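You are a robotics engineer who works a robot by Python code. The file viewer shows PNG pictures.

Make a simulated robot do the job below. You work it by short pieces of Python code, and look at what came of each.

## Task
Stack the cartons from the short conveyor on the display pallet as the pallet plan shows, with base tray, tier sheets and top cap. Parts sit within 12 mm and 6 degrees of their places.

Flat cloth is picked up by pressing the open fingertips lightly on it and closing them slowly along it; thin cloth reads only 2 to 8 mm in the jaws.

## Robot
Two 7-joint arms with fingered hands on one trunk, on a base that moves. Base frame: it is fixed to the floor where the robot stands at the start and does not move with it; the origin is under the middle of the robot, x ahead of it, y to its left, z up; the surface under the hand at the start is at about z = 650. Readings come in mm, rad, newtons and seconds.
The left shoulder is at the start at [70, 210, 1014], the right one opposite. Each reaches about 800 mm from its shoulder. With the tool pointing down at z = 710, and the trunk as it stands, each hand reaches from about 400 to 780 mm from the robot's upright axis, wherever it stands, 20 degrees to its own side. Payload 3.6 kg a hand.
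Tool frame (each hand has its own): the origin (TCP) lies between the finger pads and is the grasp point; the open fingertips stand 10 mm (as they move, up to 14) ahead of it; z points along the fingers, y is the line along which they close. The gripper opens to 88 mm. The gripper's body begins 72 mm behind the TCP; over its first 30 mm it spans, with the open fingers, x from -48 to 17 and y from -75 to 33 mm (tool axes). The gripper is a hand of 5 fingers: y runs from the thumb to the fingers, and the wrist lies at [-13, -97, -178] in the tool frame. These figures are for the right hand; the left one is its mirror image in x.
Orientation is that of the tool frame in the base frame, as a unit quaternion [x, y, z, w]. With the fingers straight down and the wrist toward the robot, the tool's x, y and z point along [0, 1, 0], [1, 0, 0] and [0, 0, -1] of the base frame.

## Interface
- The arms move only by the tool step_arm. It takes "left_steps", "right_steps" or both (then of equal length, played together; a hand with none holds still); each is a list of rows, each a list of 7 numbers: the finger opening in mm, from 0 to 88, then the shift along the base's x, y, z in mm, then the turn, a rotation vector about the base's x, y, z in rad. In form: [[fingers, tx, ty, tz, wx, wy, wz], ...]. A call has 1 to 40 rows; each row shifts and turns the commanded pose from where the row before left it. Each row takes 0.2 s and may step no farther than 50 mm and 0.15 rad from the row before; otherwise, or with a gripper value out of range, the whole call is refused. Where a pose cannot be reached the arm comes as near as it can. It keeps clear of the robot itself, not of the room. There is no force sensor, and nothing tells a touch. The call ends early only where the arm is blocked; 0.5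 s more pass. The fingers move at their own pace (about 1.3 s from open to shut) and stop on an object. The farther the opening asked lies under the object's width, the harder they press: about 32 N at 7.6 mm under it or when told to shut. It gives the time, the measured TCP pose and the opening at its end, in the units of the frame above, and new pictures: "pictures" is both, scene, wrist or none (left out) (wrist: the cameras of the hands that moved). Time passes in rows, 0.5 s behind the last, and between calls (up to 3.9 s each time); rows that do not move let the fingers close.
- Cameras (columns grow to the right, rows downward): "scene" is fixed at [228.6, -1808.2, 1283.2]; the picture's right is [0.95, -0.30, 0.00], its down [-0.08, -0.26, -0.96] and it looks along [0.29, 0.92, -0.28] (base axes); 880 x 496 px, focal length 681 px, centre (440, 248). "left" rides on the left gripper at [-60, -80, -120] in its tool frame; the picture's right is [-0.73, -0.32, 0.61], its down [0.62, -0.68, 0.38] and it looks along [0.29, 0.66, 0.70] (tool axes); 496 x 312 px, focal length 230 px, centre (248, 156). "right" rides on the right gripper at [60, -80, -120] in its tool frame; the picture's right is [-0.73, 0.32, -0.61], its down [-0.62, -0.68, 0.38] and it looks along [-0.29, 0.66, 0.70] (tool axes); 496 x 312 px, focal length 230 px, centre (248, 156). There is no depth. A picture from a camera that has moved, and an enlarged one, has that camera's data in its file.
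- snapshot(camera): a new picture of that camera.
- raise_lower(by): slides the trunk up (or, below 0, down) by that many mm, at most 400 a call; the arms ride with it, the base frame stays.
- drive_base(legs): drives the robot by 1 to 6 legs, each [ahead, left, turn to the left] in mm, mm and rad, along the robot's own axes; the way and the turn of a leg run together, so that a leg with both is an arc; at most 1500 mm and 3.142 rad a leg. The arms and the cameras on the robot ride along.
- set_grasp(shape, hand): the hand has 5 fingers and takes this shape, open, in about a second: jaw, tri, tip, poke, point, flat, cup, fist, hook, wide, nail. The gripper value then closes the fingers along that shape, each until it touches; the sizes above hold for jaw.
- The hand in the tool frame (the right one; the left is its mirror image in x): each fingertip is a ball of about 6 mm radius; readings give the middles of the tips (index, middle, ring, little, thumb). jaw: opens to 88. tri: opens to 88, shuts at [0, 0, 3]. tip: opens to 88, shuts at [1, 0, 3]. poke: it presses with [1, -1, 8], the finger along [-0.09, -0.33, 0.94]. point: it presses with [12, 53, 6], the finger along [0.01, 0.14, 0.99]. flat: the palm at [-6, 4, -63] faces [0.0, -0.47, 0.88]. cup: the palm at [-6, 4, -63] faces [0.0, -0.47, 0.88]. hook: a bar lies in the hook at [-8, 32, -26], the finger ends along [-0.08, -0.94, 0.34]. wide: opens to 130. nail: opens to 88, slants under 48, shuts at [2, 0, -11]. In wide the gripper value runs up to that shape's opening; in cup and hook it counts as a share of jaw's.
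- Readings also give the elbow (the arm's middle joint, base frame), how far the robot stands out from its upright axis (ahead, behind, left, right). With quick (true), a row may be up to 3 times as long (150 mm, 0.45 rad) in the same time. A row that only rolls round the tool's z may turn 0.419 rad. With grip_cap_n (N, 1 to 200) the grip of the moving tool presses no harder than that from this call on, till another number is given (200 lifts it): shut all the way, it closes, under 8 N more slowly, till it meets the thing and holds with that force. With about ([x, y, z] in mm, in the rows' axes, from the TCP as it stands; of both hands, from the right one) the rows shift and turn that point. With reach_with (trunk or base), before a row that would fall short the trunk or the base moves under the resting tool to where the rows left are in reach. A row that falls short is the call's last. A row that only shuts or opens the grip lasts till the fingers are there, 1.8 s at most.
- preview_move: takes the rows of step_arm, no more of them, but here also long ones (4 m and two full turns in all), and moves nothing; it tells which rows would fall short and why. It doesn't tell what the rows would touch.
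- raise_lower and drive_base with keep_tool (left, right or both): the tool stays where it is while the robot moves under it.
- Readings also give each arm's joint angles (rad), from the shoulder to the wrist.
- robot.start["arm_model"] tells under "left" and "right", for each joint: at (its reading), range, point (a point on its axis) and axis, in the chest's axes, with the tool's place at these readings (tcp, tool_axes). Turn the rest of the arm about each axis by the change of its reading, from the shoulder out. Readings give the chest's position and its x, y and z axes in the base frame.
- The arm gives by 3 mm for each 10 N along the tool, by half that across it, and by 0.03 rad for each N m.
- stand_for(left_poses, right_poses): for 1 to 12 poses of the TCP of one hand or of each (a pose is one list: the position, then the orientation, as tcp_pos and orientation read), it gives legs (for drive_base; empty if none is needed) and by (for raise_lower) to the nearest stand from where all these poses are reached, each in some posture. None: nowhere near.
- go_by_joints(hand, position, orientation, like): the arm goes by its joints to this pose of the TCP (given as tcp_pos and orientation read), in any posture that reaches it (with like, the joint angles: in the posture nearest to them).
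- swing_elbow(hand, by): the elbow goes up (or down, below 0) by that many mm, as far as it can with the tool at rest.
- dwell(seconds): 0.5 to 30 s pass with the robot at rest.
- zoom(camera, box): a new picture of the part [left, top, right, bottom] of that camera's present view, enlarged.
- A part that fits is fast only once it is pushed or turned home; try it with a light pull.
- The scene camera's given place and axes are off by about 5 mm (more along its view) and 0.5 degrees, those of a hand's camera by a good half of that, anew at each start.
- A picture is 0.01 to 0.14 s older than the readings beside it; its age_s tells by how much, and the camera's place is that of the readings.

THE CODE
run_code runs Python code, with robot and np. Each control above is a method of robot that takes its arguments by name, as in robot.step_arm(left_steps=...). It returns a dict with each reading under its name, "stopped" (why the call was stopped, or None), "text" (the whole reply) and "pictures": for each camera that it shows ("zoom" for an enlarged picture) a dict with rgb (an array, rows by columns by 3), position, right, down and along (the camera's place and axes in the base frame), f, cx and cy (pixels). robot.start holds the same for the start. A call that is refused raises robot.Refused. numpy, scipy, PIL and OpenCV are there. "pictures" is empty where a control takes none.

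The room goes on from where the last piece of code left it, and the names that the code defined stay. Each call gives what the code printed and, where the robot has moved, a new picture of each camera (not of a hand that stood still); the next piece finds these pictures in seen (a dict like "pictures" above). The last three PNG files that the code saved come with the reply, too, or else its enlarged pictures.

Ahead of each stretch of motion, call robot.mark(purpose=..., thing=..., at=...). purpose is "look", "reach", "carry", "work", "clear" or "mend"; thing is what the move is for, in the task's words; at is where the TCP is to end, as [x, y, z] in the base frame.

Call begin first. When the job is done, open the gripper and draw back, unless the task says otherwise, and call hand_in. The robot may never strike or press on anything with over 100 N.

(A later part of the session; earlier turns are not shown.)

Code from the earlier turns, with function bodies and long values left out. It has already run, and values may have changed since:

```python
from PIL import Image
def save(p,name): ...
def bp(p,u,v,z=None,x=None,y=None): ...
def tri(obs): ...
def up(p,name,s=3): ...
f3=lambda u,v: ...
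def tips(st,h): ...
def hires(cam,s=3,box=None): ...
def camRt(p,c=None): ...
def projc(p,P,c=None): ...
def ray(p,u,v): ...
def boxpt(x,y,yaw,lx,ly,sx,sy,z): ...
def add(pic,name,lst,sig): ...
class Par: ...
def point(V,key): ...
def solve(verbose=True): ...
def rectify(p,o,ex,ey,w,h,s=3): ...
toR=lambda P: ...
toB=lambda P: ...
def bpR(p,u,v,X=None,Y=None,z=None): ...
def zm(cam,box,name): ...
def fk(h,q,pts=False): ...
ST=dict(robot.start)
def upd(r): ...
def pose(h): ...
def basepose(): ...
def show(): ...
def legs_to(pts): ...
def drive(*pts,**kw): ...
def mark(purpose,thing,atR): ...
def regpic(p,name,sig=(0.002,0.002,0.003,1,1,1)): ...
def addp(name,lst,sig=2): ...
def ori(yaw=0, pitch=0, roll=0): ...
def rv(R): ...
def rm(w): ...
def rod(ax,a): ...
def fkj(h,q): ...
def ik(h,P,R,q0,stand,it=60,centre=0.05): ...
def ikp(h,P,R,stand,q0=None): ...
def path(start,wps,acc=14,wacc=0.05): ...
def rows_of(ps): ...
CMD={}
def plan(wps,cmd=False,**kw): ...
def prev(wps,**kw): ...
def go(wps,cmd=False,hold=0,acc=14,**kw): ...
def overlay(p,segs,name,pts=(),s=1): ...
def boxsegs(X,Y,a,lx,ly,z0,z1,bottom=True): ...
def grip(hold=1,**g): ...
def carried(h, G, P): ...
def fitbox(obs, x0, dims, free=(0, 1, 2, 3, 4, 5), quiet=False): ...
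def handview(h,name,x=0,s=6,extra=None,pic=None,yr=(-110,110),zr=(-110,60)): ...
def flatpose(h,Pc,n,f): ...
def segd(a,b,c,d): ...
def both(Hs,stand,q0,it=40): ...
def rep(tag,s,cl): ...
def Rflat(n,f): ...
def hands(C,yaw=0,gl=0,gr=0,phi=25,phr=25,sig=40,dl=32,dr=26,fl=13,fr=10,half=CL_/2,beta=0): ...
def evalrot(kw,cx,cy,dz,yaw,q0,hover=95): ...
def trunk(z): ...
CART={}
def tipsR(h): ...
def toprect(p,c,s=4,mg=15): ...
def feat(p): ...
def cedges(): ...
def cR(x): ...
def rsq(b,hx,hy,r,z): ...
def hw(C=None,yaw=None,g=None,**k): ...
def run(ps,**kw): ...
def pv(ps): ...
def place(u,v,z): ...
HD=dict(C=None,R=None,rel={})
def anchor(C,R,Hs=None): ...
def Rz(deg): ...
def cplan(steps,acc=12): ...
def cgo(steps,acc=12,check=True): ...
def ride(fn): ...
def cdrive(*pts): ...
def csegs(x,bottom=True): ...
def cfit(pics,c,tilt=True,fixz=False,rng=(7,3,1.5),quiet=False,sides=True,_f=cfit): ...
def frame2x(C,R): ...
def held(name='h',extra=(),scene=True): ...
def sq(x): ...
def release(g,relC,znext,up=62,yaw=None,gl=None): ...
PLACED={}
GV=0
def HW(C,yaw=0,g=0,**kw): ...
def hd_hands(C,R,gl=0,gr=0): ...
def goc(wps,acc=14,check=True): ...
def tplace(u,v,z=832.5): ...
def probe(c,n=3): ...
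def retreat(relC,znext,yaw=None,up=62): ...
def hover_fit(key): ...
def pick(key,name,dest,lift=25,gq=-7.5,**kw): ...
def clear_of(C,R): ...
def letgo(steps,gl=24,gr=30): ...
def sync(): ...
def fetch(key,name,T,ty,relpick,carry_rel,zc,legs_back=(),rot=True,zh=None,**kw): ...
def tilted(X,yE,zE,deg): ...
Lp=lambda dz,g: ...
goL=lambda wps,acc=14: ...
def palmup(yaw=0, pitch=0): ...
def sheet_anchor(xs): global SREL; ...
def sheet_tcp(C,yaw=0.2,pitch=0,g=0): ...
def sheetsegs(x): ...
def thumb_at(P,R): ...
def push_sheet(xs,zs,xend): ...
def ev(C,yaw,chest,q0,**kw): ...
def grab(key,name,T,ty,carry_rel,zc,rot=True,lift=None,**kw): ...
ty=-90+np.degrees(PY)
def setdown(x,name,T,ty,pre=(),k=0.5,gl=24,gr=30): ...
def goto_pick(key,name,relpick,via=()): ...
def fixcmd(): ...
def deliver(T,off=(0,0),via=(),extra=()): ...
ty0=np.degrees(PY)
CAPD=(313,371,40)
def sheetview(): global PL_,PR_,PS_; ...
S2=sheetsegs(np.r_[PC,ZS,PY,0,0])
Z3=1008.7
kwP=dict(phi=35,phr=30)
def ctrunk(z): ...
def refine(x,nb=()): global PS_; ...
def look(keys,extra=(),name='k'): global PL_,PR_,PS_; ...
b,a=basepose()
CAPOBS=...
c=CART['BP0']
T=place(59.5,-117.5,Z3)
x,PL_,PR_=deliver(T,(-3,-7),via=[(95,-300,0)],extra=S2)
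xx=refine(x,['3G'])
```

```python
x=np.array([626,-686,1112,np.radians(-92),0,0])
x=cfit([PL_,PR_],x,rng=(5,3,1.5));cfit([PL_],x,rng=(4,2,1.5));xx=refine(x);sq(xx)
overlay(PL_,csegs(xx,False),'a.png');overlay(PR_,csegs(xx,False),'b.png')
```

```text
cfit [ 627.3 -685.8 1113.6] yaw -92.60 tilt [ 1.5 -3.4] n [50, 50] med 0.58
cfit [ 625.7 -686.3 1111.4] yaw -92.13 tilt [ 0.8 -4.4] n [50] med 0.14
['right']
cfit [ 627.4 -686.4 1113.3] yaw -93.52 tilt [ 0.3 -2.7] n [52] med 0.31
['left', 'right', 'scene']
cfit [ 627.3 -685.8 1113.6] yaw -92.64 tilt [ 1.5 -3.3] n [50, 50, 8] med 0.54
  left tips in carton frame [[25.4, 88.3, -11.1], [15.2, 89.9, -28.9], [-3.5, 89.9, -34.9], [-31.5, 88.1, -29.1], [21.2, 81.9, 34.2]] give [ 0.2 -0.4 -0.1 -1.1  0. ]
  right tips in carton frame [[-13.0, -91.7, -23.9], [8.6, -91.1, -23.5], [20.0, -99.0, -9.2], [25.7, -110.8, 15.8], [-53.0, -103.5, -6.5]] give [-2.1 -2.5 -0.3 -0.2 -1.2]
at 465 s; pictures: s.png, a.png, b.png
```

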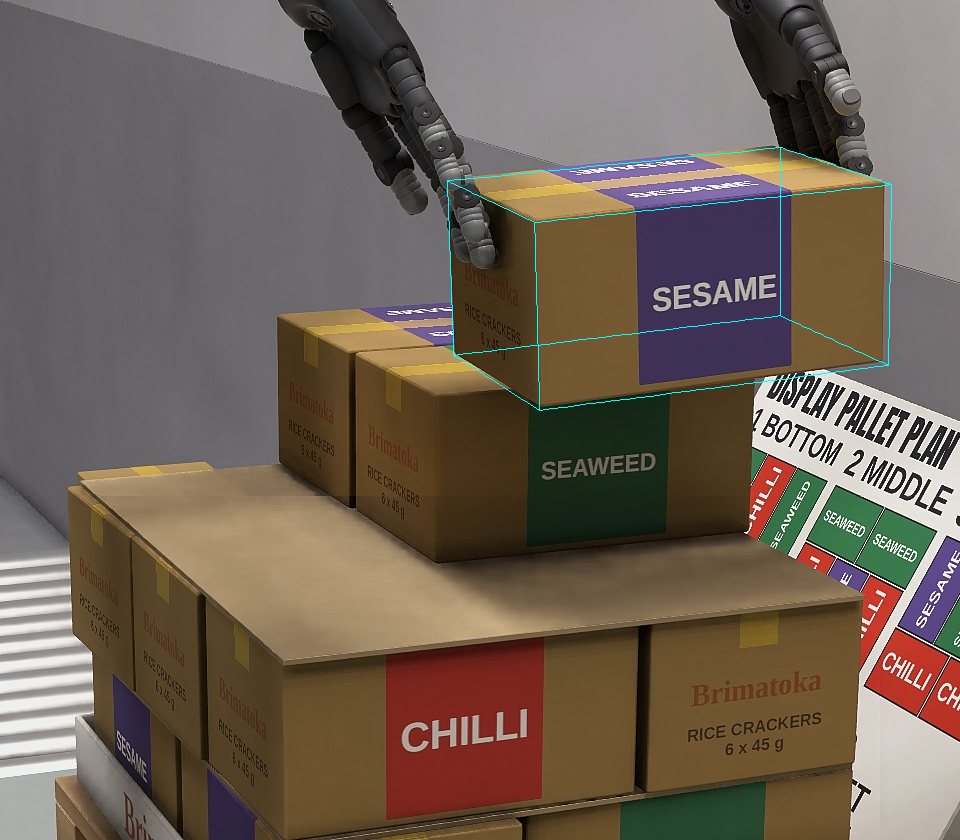

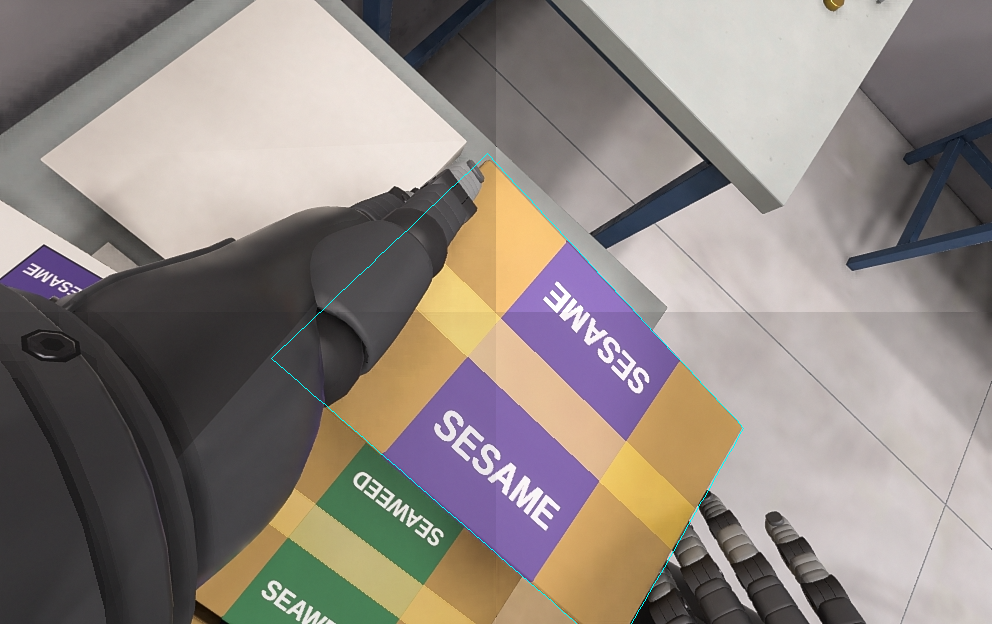

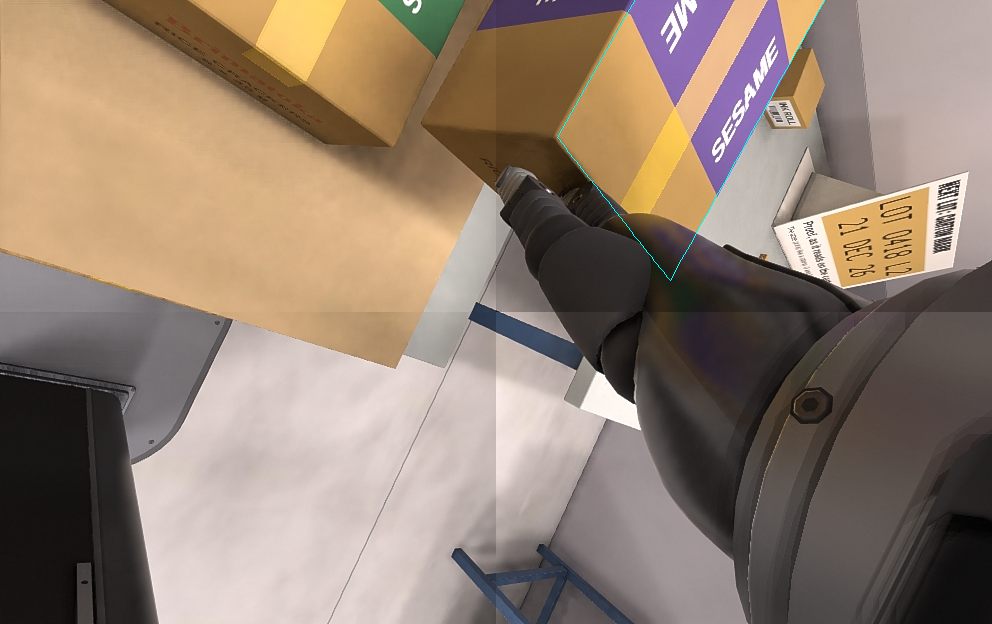

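```python
PLACED['3G']=np.array([625,-569.7,Z3,np.radians(-89.9)])
x=xx.copy();x[0]=626.8;x[3]=np.radians(-92.5);x[4]=np.radians(1.0);x[5]=np.radians(-3.5)
T=np.array([626,-686.3,Z3])
setdown(x,'SESAME carton',T,-89.8,pre=[dict(C=T+[-1,-7,90],v=20,r=8),dict(C=T+[0,-6,24],v=22,r=8)],k=0.95)
b,a=basepose();mark('clear','SESAME carton',HW(np.r_[b+[560,50],1073])['right'][0])
retreat(np.array([560,50]),1073,yaw=-90,up=60)
PLACED['3PR']=np.r_[T,np.radians(-89.8)];look(['3G','3PR'],S2);
```

```text
rows 13 l off [ 0.3 -0.   0. ] [-0.001  0.001  0.001] q[ 1.4  0.2 -1.7  0.9  2.2 -1.2  0.4] r off [-2.7  0.1  0.6] [-0.002  0.002  0.001] q[ 1.8 -0.  -2.1  2.1  1.8 -1.4  2.1]
  took 3.3 s
  finger clearance [10.7 23.1]
  rows 17 l off [ 0.1 -0.3  0.2] [ 0.    -0.004  0.001] q[ 1.8  0.8 -2.1  1.9  1.2 -0.8  2.8] r off [-1.8  0.8 -0.5] [ 0.003 -0.004 -0.001] q[ 1.9  0.5 -2.2  1.8  1.5 -0.9 -0.1]
  took 4.8 s
3G cfit [ 623.  -570.  1008.7] yaw -89.77 tilt [-0. -0.] n [39, 11, 9] med 0.61
    u,v [56.7 -2.3]
3PR cfit [ 624.  -683.9 1008.7] yaw -90.12 tilt [0. 0.] n [10, 51, 78] med 0.35
    u,v [  57.3 -116.2]
at 473 s; pictures: scene, right, left, ks.png, k.png
```

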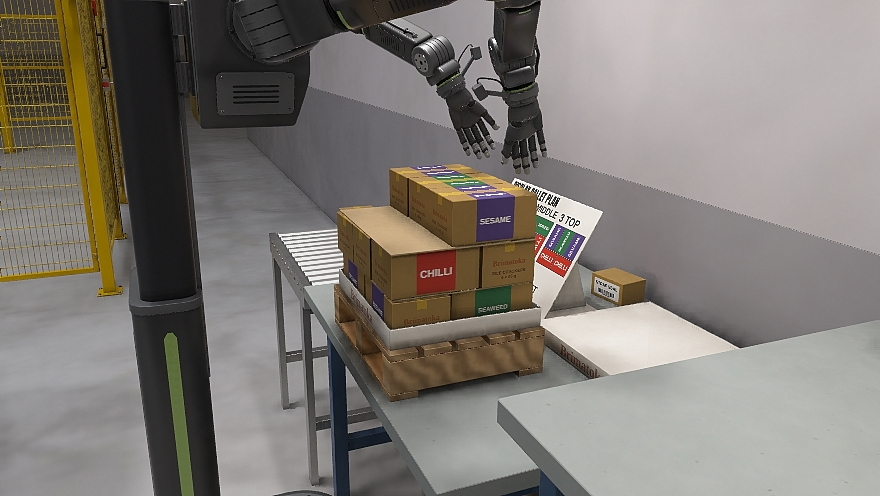

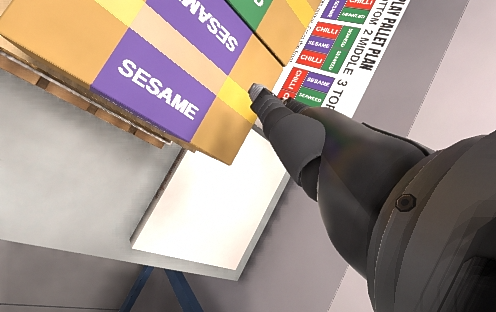

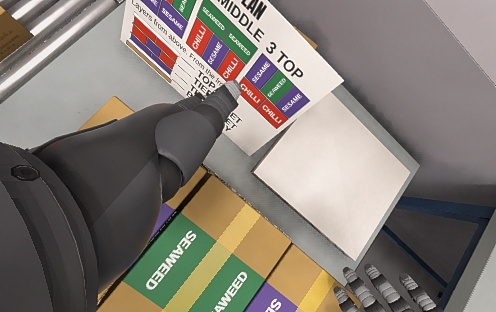

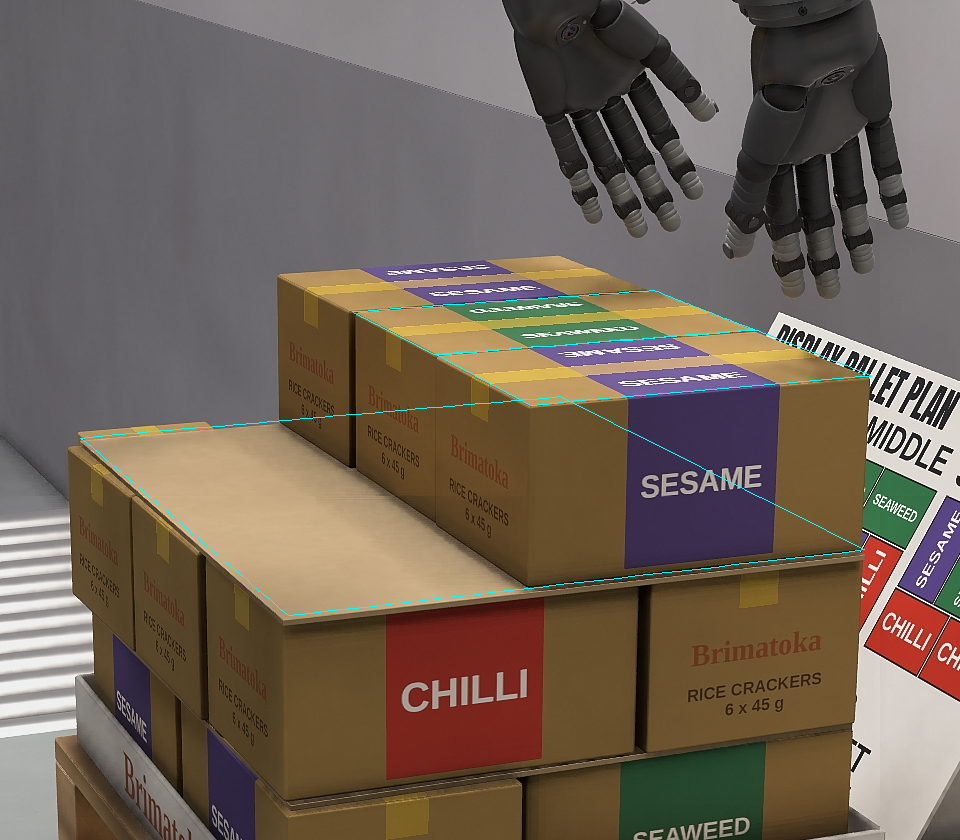

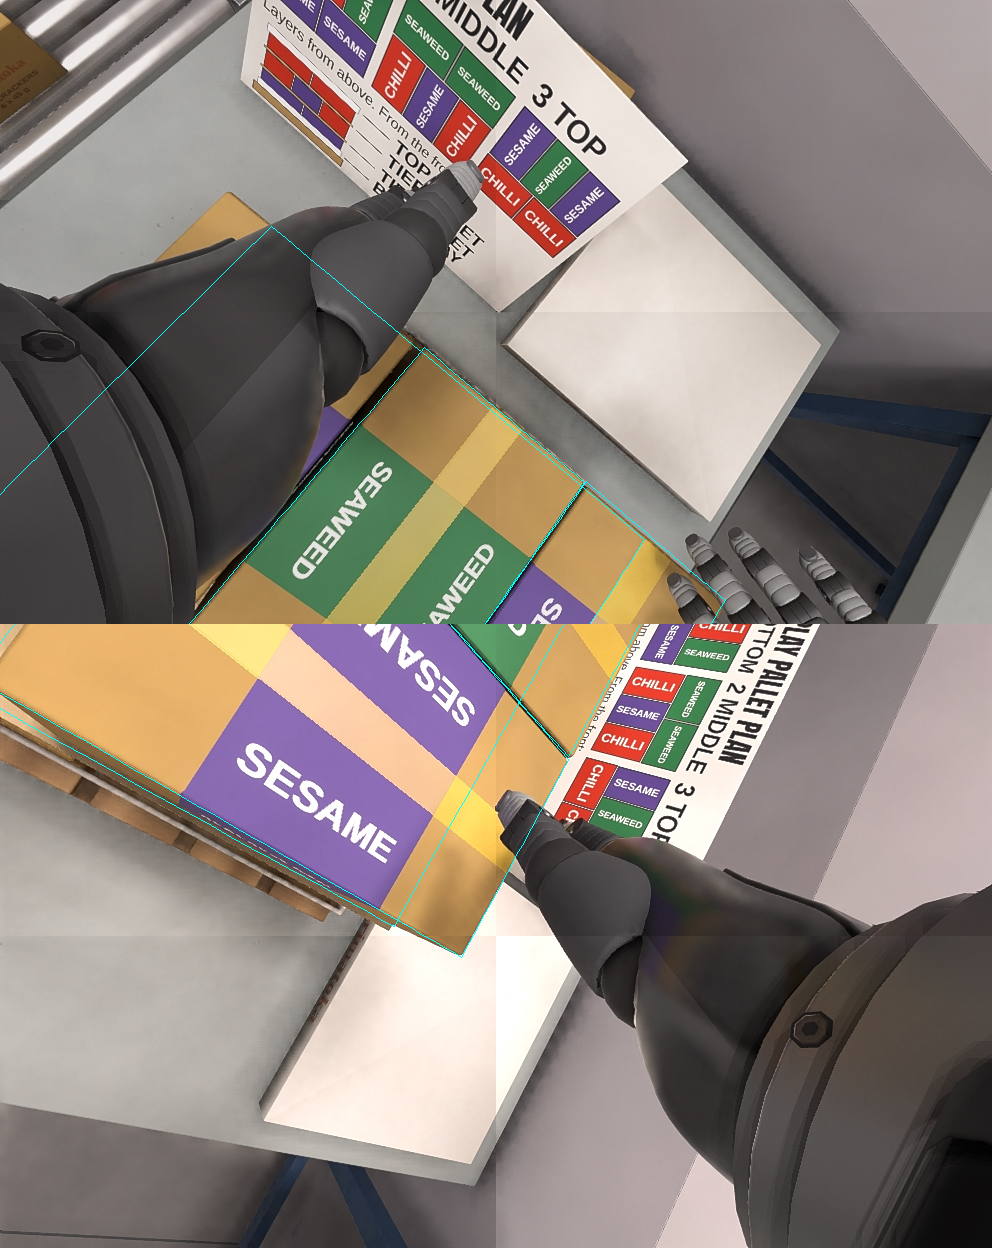

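```python
goto_pick('FR0','CHILLI carton',(560,50),via=[(96,-300,0)])
T=place(-89.5,89.5,Z3)
grab('FR0','CHILLI carton',T,ty0,(590,-60),Z3+110,rot=False,fr=3,lift=900)
x,PL_,PR_=deliver(T,(-8,0),extra=S2)
xx=refine(x,['3PL','3G'])
```

```text
base [96.4  4.8] 0.002 None took 4.5 s
cfit [653.3  46.  736.9] yaw -1.21 tilt [-0.  0.] n [50, 51] med 0.59
  was [653.7  47.5 735.3] -0.86
  rows 15 l off [ 0.6  2.9 -0. ] [0.014 0.001 0.006] q[ 0.8  0.4 -1.7  1.   0.7 -0.4  2.6] r off [-0.2 -4.2 -0. ] [-0.005  0.    -0.008] q[ 1.   0.2 -2.1  0.9  1.1 -0.6 -0.2]
  took 3.6 s
  rows 15 l off [ 0.9  2.2 -0.5] [0.015 0.001 0.008] q[ 1.5  0.4 -1.5  1.7  1.1 -1.2  2.7] r off [ 1.2 -8.3 -2. ] [-0.017  0.006 -0.011] q[ 1.8  0.8 -1.9  1.7  1.5 -1.2 -0.5]
  took 3.7 s
cfit [ 685.   -58.7 1098.9] yaw -2.38 tilt [ 5.3 -0.3] n [52] med 0.13
  base [-125.5 -414.5] -0.003 None took 3.2 s
  cmd shift [ 2.2 -0.9  0. ]
cfit [ 488.6 -446.2 1081.3] yaw -4.23 tilt [-0.  -1.6] n [9, 11] med 0.93
cfit [ 481.7 -443.8 1093.5] yaw 1.30 tilt [ 0.3 -0.1] n [20] med 0.36
cmd [ 466.3 -478.3 1118.7] [-0.29  0.    0.  ]
  left tips in carton frame [[3.7, 49.2, 20.1], [-8.9, 52.0, 2.8], [-29.9, 51.5, 0.6], [-54.8, 49.5, 10.8], [6.4, 42.9, 64.7]] give [ 1.9  0.7  0.8 -0.8  0. ]
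  right tips in carton frame [[-32.0, -119.7, 7.4], [-10.9, -116.9, 5.6], [4.1, -122.9, 16.5], [16.3, -135.4, 38.8], [-65.8, -136.3, 33.9]] give [-0.2 -1.4 -0.3 -0.2 -1.2]
target [ 476.487 -478.714 1008.7  ]
['right']
cfit [ 479.1 -444.7 1084.2] yaw 5.29 tilt [ 5.6 -2.2] n [12] med 0.12
['left', 'right', 'scene']
cfit [ 485.9 -448.3 1076.9] yaw 1.41 tilt [ 1.  -4.5] n [19, 12] med 0.32
3PL left cfit [ 621.9 -451.3 1008.7] yaw -89.17 tilt [-0.  0.] n [50] med 0.78
3PL right cfit [ 622.4 -449.4 1008.7] yaw -89.10 tilt [-0.  0.] n [46] med 0.59
3G left cfit [ 624.7 -570.3 1008.7] yaw -90.01 tilt [-0.  0.] n [54] med 1.13
3G right cfit [ 625.6 -570.  1008.7] yaw -89.94 tilt [0. 0.] n [11] med 0.61
at 488 s; pictures: scene, right, left, h.png, s.png
```

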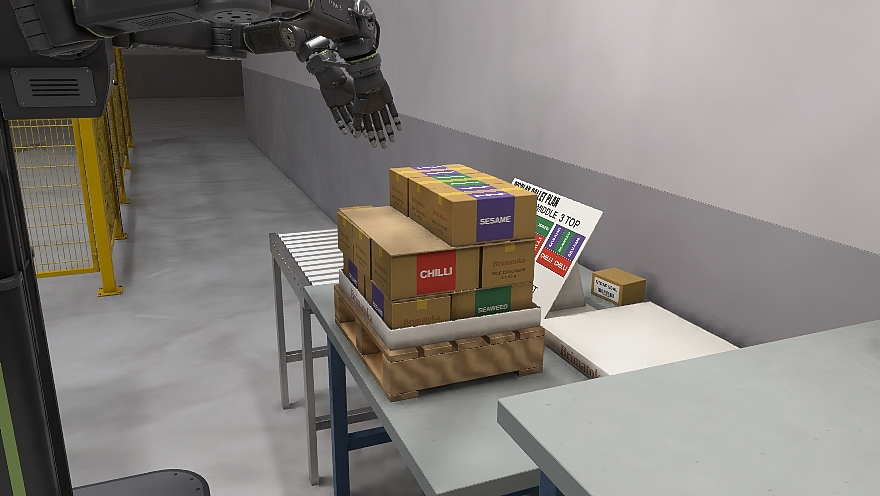

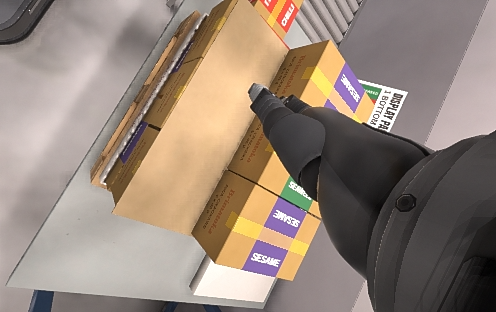

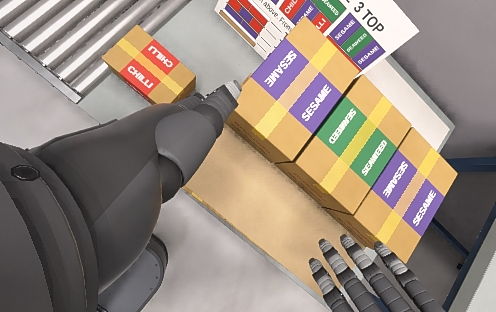

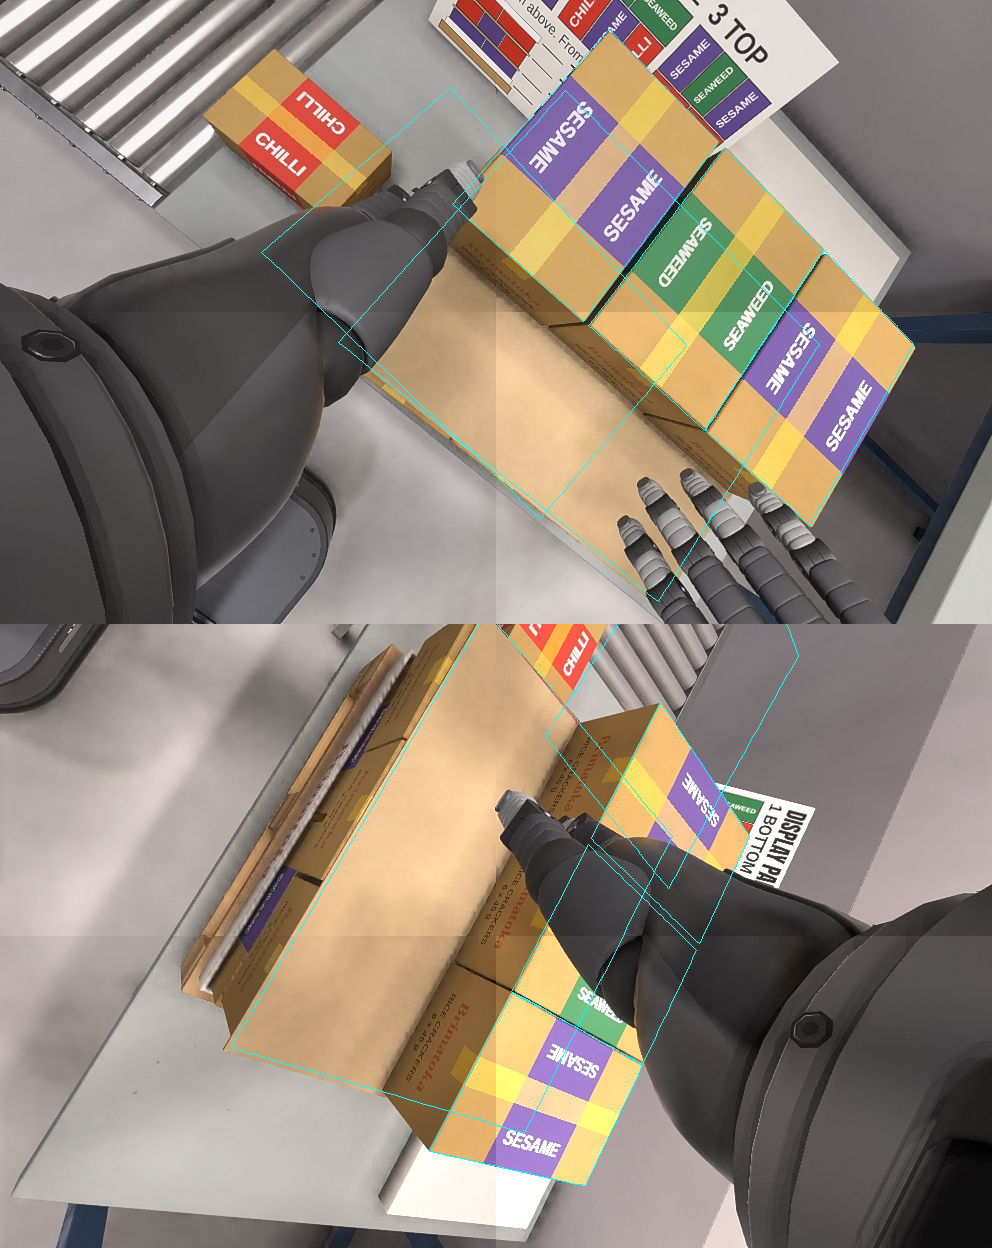

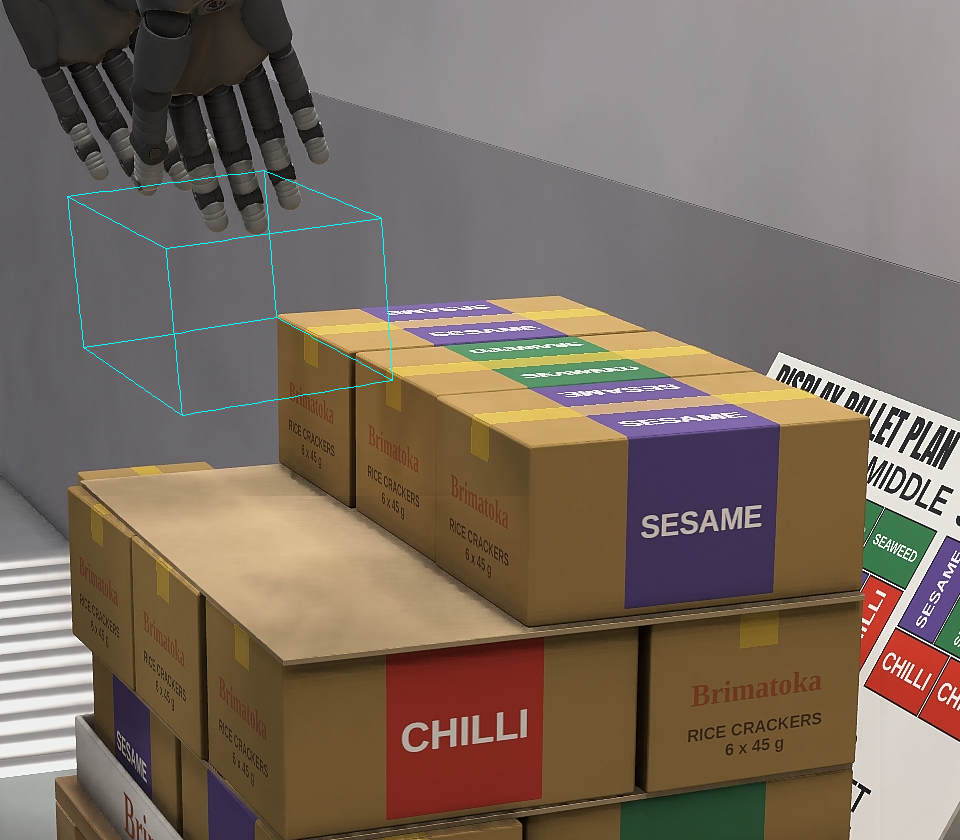

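```python
show();print(ST['left_opening'],ST['right_opening'])
P3=hires('left',4,[60,0,260,130])
cs=[bpR(PL_,u,v,z=735.4) for u,v in[(203,115),(276,49),(392,154)]];print([c.round(1) for c in cs],np.linalg.norm(cs[0]-cs[1]),np.linalg.norm(cs[2]-cs[1]))
C=(cs[0]+cs[2])/2;d=cs[1]-cs[0];x=cfit([P3,PR_],np.r_[C,np.arctan2(d[1],d[0])],tilt=False,fixz=True,rng=(8,4,2))
cfit([P3],x,tilt=True,rng=(5,3,2))
overlay(P3,csegs(x,True),'a.png')
XD=x
P4=hires('left',4,[190,0,420,130]);Image.fromarray(P4['rgb']).save('b.png')
```

```text
t 487.9 base [-125.5 -414.5] -0.003 chest z 1309.1 stopped None
  left [ 455.6 -459.9 1138.9] y [ 0.442  0.598 -0.669] z [ 0.235 -0.797 -0.557] open 80.5 elb [ 236. -106. 1281.] q [ 1.46  0.42 -1.47  1.66  1.11 -1.21  2.7 ]
  right [ 435.9 -643.5 1112.4] y [ 0.302  0.822 -0.482] z [ 0.16  -0.542 -0.825] open 80.8 elb [ 174. -826. 1354.] q [ 1.8   0.79 -1.88  1.67  1.5  -1.16 -0.5 ]
80.5 80.8
[array([ 506.9, -107.6,  735.4]), array([ 619.7, -106.1,  735.4]), array([ 620.2, -278.5,  735.4])] 112.85020657016281 172.36487223175197
cfit [ 564.7 -191.   735.4] yaw 1.38 tilt [-0. -0.] n [50, 32] med 0.60
cfit [ 565.9 -189.2  729.8] yaw 1.23 tilt [-0.5 -0.4] n [50] med 0.06
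at 488 s; pictures: a.png, b.png
```

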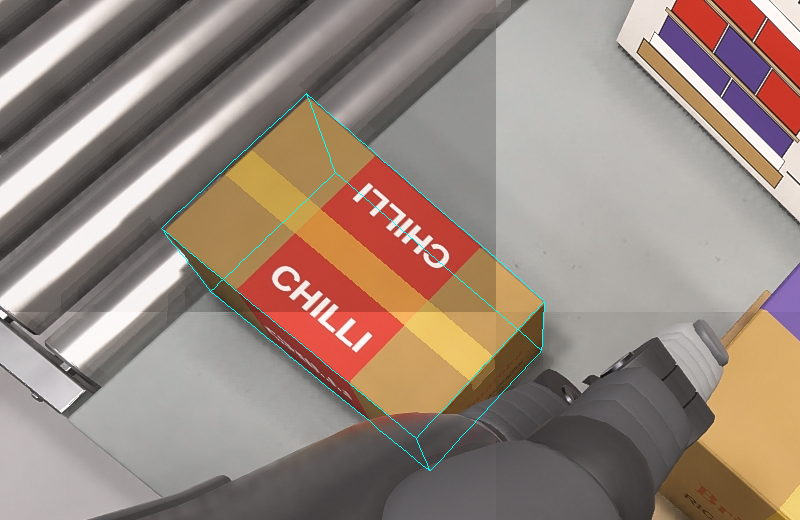

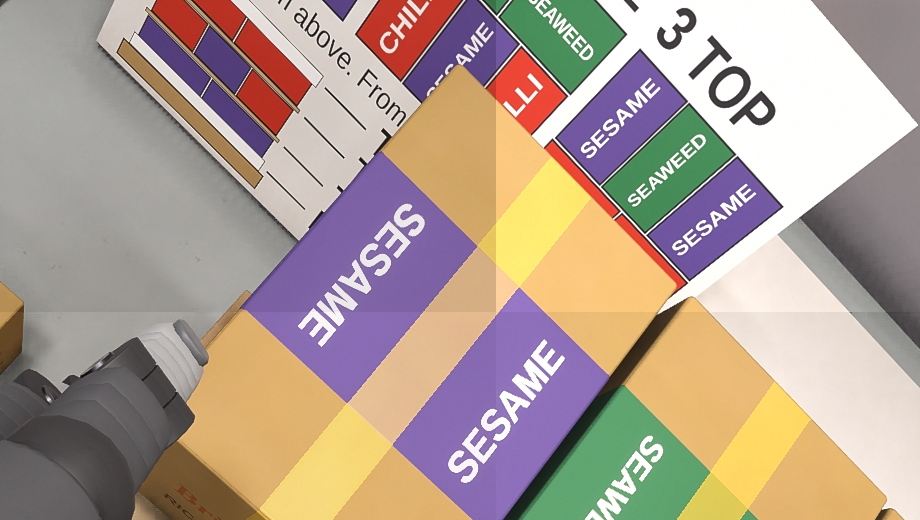

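```python
CART['FR0']=np.array([564.7,-191,735.4,np.radians(1.3)]);c=CART['FR0'];HD['C']=None
mark('mend','CHILLI carton',HW(c[:3])['right'][0])
sync();cdrive((25,-205,0));trunk(1232);hover_fit('FR0');sync();show()
c=CART['FR0'];yw=np.degrees(c[3]);sh=Rz(yw)@[0,22,0]
def WW(c):
    return [HW(c[:3]+[0,0,260],yw,gl=35,gr=10,sig=20,fr=3,v=38,r=40),HW(c[:3]+[0,0,54],yw,gl=35,gr=10,sig=20,fr=3,v=35,r=14),HW(c[:3],yw,gl=30,gr=7,sig=20,fr=3,v=25,r=6),HW(c[:3]+sh,yw,gl=6,gr=0,fr=3,v=9,r=3),HW(c[:3]+sh,yw,-9.5,fr=3,v=6)]
W=WW(c);b,a=basepose();q={h:ST[h+'_joint angles'] for h in('left','right')}
for w in W:
    s,cl=both({h:w[h][:2] for h in q},(b[0],b[1],a,1232),q,40);q={h:s[h]['q'] for h in s};rep('',s,cl);print('   r wrist',s['right']['pts'][5].round(0),'tcp',w['right'][0].round(0),'cam',(w['right'][0]+w['right'][1]@[60,-80,-120]).round(0))
print(pv(path({h:(CMD[h][0],CMD[h][1],GV) for h in('left','right')},W)))
```

```text
base [  24.7 -203.4] -0.006 None took 2.7 s
chest 1231.4 None
cfit [ 565.8 -188.4  735.4] yaw 1.08 tilt [-0. -0.] n [10, 40] med 0.40
  was [ 564.7 -191.   735.4] 1.3
t 492.3 base [  24.7 -203.4] -0.006 chest z 1231.4 stopped None
  left [ 606.4 -247.7 1061.5] y [ 0.442  0.598 -0.669] z [ 0.235 -0.797 -0.557] open 80.5 elb [ 383.  104. 1202.] q [ 1.47  0.42 -1.47  1.66  1.11 -1.21  2.7 ]
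  right [ 585.6 -431.8 1035. ] y [ 0.302  0.823 -0.481] z [ 0.16  -0.541 -0.826] open 80.8 elb [ 325. -611. 1277.] q [ 1.8   0.79 -1.88  1.67  1.51 -1.16 -0.5 ]
 l e0/0.00 m0.30 [ 1.4  0.8 -1.5  2.   1.  -1.1  2.7] elb[ 318.  213. 1191.] | r e0/0.00 m0.34 [ 2.   0.5 -2.2  1.8  1.5 -1.1 -0.1] elb[ 356. -542. 1323.] cl 252
   r wrist [ 492. -318. 1193.] tcp [ 539. -366. 1002.] cam [ 439. -337. 1118.]
 l e0/0.00 m0.36 [ 0.9  0.7 -1.5  1.6  0.6 -0.8  2.6] elb[ 293.  175. 1069.] | r e0/0.00 m0.39 [ 1.4  0.4 -2.2  1.5  1.  -0.9 -0. ] elb[ 376. -514. 1170.] cl 252
   r wrist [ 492. -318.  987.] tcp [ 539. -366.  796.] cam [ 439. -337.  912.]
 l e0/0.00 m0.40 [ 0.8  0.6 -1.5  1.4  0.6 -0.7  2.6] elb[ 287.  151. 1042.] | r e0/0.00 m0.40 [ 1.3  0.3 -2.2  1.3  1.  -0.8 -0. ] elb[ 370. -493. 1130.] cl 244
   r wrist [ 492. -315.  933.] tcp [ 539. -363.  742.] cam [ 439. -334.  858.]
 l e0/0.00 m0.40 [ 0.8  0.6 -1.5  1.4  0.6 -0.7  2.6] elb[ 287.  150. 1040.] | r e0/0.00 m0.45 [ 1.2  0.4 -2.1  1.3  1.  -0.7 -0.1] elb[ 364. -502. 1120.] cl 249
   r wrist [ 492. -325.  925.] tcp [ 539. -339.  728.] cam [ 439. -332.  848.]
 l e0/0.00 m0.40 [ 0.8  0.5 -1.4  1.4  0.6 -0.7  2.6] elb[ 288.  139. 1034.] | r e0/0.00 m0.45 [ 1.2  0.3 -2.1  1.3  1.  -0.7 -0.1] elb[ 365. -495. 1118.] cl 227
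   r wrist [ 492. -316.  925.] tcp [ 539. -330.  728.] cam [ 439. -322.  848.]
True
at 492 s; pictures: scene, right, left, 1228_zoom.png, 1229_zoom.png, 1230_zoom.png
```

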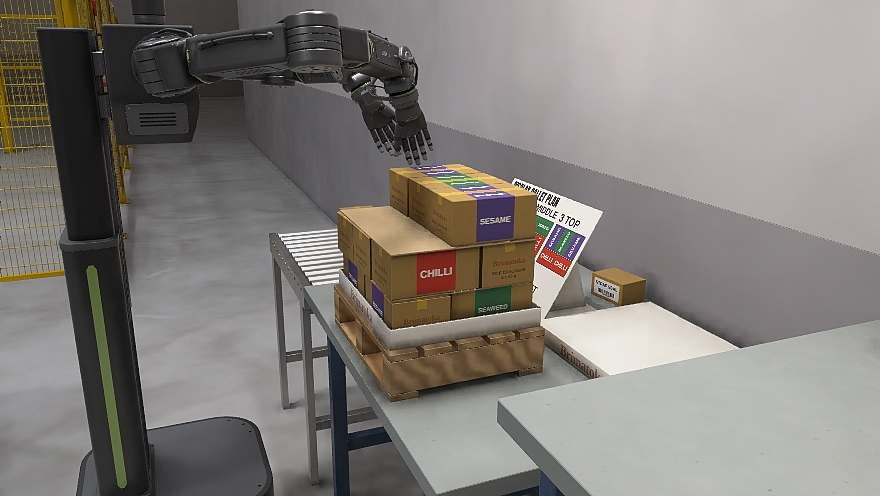

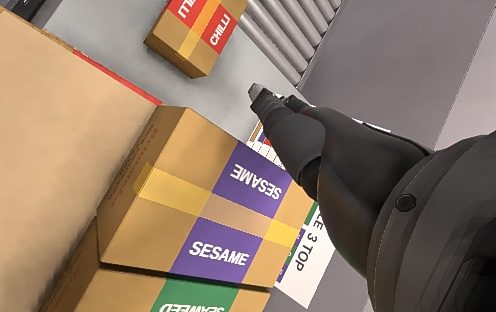

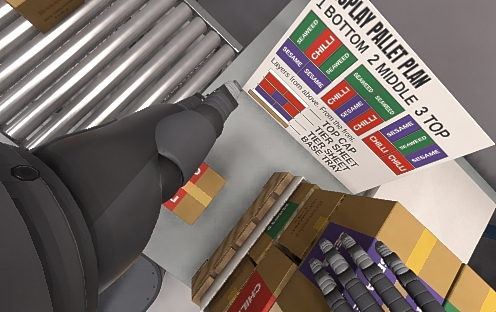

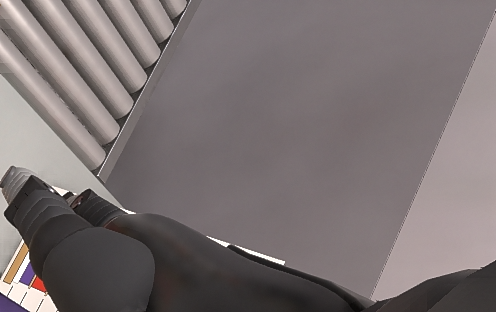

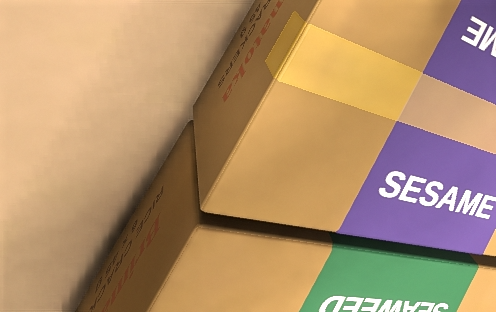

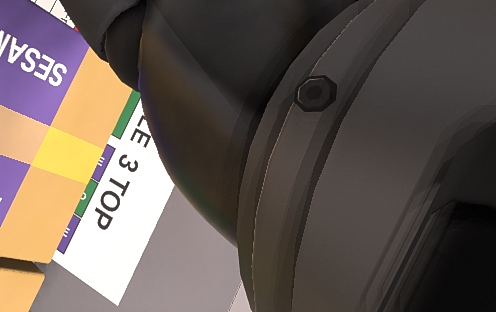

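```python
PR_=hires('right',2);cfit([PR_],PLACED['3PL'],tilt=False,fixz=True,rng=(6,3,2))
CART['FR0']=np.array([565.3,-189.5,735.4,np.radians(1.2)]);c=CART['FR0'];yw=np.degrees(c[3])
goc([HW(c[:3]+[0,0,270],yw,gl=62,gr=10,sig=13,fr=3,v=38,r=40),HW(c[:3]+[0,0,58],yw,gl=62,gr=10,sig=13,fr=3,v=35)])
hover_fit('FR0');show()
def forearm_clear():
    b,a=basepose();s=ik('right',*pose('right'),ST['right_joint angles'],(b[0],b[1],a,ST['chest position'][2]),it=1,centre=0)
    return s['pts'][3].round(0),s['pts'][5].round(0)
print(forearm_clear())
```

```text
cfit [ 621.9 -448.9 1008.7] yaw -89.33 tilt [0. 0.] n [60] med 0.45
  rows 13 l off [0.  0.4 1. ] [ 0.001 -0.006  0.001] q[ 1.   0.8 -1.6  1.7  0.7 -0.7  2.7] r off [ 1.1 -0.5 -0.5] [-0.    -0.002 -0.003] q[ 1.4  0.3 -2.2  1.5  1.  -1.1 -0. ]
  took 3.1 s
cfit [ 565.1 -189.7  735.4] yaw 1.31 tilt [-0.  0.] n [52, 45] med 1.25
  was [ 565.3 -189.5  735.4] 1.2
t 495.4 base [  24.7 -203.4] -0.006 chest z 1232.5 stopped None
  left [ 553.  -101.9  814.6] y [ 0.432  0.606 -0.668] z [ 0.256 -0.793 -0.553] open 80.5 elb [ 295.  195. 1096.] q [ 0.98  0.76 -1.62  1.68  0.66 -0.72  2.71]
  right [ 540.1 -361.7  808.1] y [ 0.292  0.65  -0.702] z [ 0.175 -0.758 -0.628] open 80.8 elb [ 386. -498. 1174.] q [ 1.43  0.34 -2.17  1.48  1.03 -1.06 -0.01]
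(array([ 382., -493., 1172.]), array([ 492., -291.,  992.]))
at 495 s; pictures: scene, right, left, 1244_zoom.png, 1245_zoom.png, 1246_zoom.png
```

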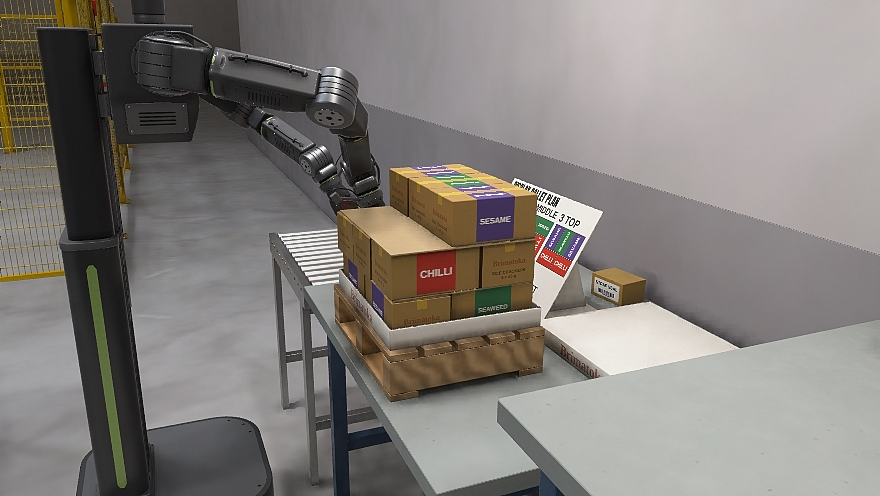

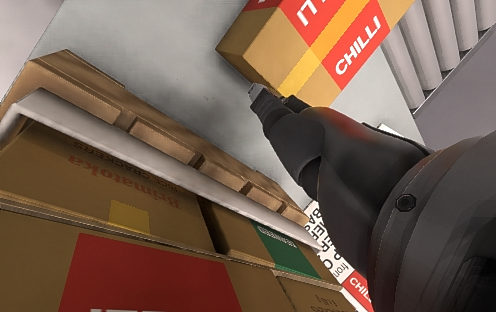

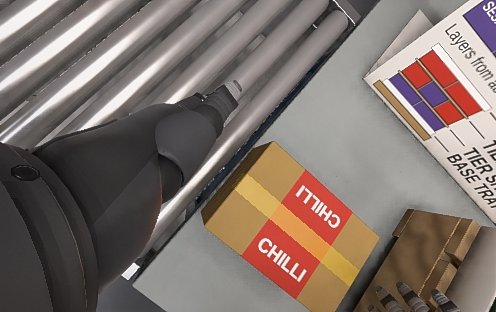

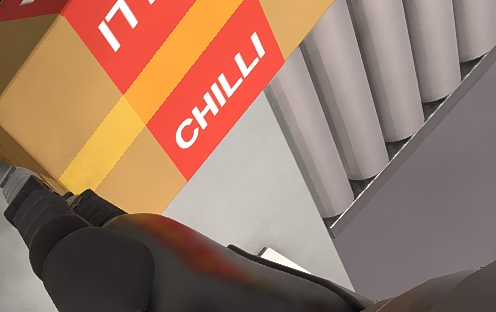

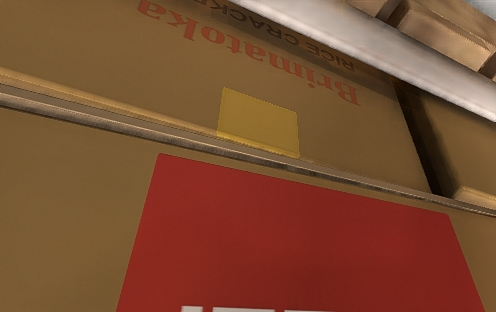

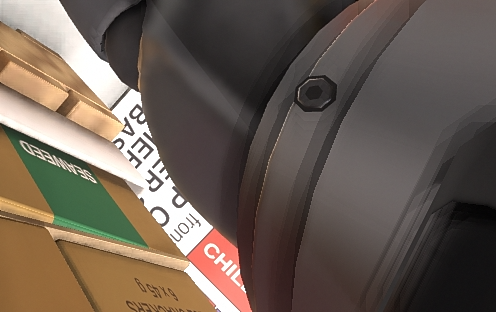

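```python
c=CART['FR0'];yw=np.degrees(c[3]);sh=Rz(yw)@[0,50,0];C1=c[:3]+sh
mark('mend','CHILLI carton',HW(C1,yw)['right'][0])
goc([HW(c[:3],yw,gl=58,gr=8,sig=13,fr=3,v=25,r=6),HW(C1,yw,gl=7,gr=0,fr=3,v=13,r=3),HW(C1,yw,-9.5,fr=3,v=5)])
anchor(C1,Rz(yw),CMD)
x,PL_,PR_=held();sq(x);print(forearm_clear())
```

```text
rows 15 l off [-0.1  6.3 -1. ] [ 0.015 -0.002  0.009] q[ 0.8  0.6 -1.5  1.5  0.6 -0.7  2.7] r off [ 2.  -3.8 -0.9] [-0.007 -0.001 -0.012] q[ 1.2  0.3 -2.1  1.3  1.  -0.7 -0. ]
  took 3.7 s
cfit [ 564.7 -138.6  735.7] yaw 0.81 tilt [-0.8  0.2] n [34, 53] med 0.40
cfit [ 565.2 -139.   731.6] yaw 0.92 tilt [ 0.6 -0.2] n [50] med 0.05
cmd [ 563.9 -139.7  735.4] [1.31 0.   0.  ]
  left tips in carton frame [[27.5, 91.4, -16.6], [14.8, 92.3, -32.9], [-5.7, 92.0, -36.4], [-31.6, 91.9, -27.5], [28.1, 77.4, 28.2]] give [-4.3 -2.8 -1.6 -3.9  0. ]
  right tips in carton frame [[-14.6, -93.3, -37.1], [5.1, -92.9, -36.2], [20.1, -93.6, -24.8], [30.6, -107.1, -2.3], [-51.1, -101.7, -9.8]] give [ 5.7  4.2 -0.3 -0.2 -1.2]
(array([ 367., -478., 1110.]), array([ 493., -291.,  924.]))
at 499 s; pictures: scene, right, left, h.png
```

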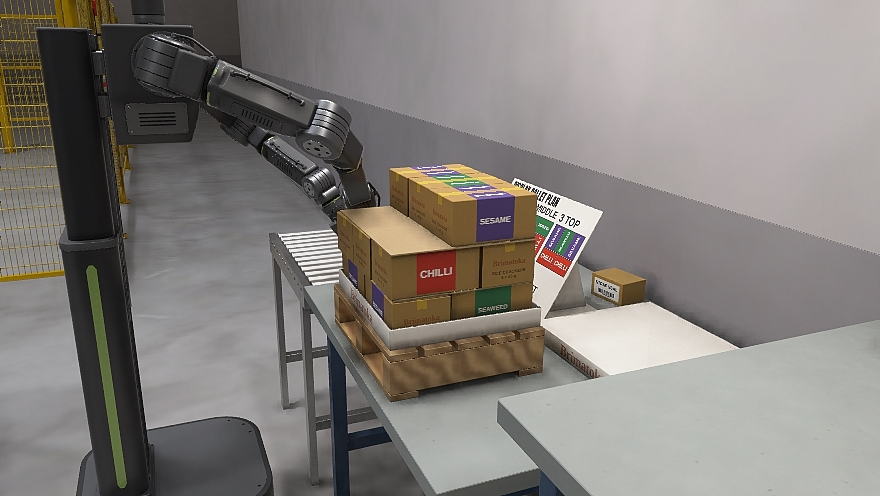

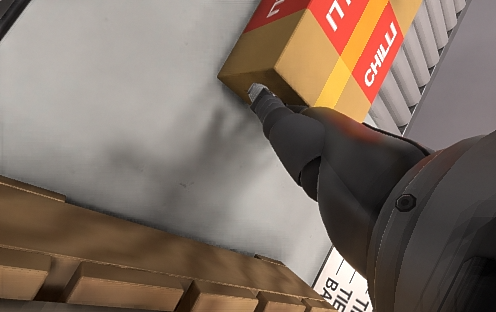

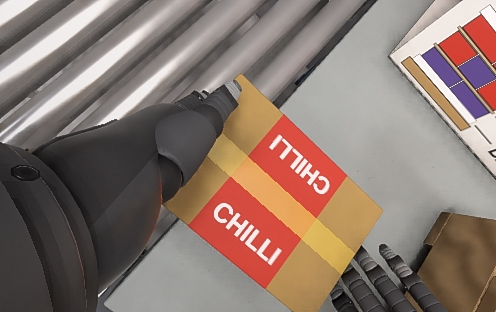

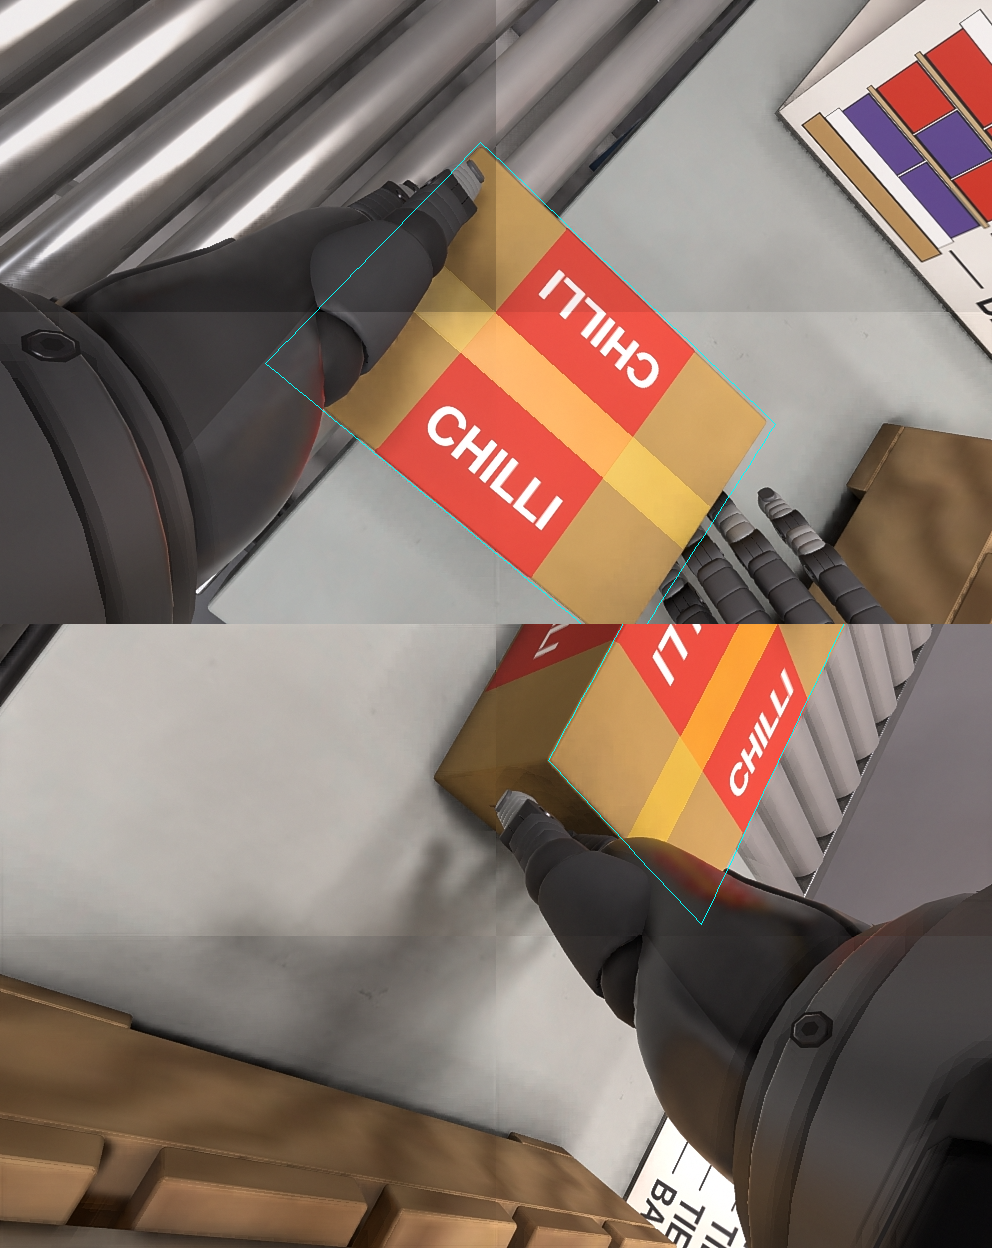

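```python
T=place(-89.5,89.5,Z3)
mark('carry','CHILLI carton',HW(T,ty0)['right'][0])
C=HD['C']
cgo([dict(C=C+[0,0,16],v=9,r=8),dict(C=np.r_[C[:2],1045],v=24)],acc=6)
x,PL_,PR_=held();sq(x)
```

```text
rows 17 l off [ 1.   6.7 -0.7] [ 0.019 -0.001  0.012] q[ 1.3  0.8 -1.3  2.   1.1 -1.3  2.6] r off [ 1.9 -5.3 -2.1] [-0.022  0.005 -0.015] q[ 1.8  0.5 -1.9  1.8  1.4 -1.2 -0.1]
  took 4.0 s
cfit [ 565.4 -139.5 1043.6] yaw 0.49 tilt [0.7 1.1] n [41, 54] med 0.40
cfit [ 565.8 -141.8 1040.6] yaw 0.85 tilt [2.  0.6] n [50] med 0.11
cmd [ 563.9 -139.7 1045. ] [1.31 0.   0.  ]
  left tips in carton frame [[26.8, 87.9, -17.1], [15.8, 90.0, -33.4], [-3.8, 90.5, -35.9], [-31.3, 88.0, -27.1], [27.4, 79.7, 28.7]] give [0.5 0.3 0.4 0.3 0. ]
  right tips in carton frame [[-14.3, -91.1, -34.5], [5.5, -90.9, -35.4], [20.5, -95.1, -23.0], [30.7, -107.6, 0.2], [-50.9, -102.7, -8.4]] give [ 1.4  1.1 -0.3 -0.2 -1.2]
at 503 s; pictures: scene, right, left, h.png
```

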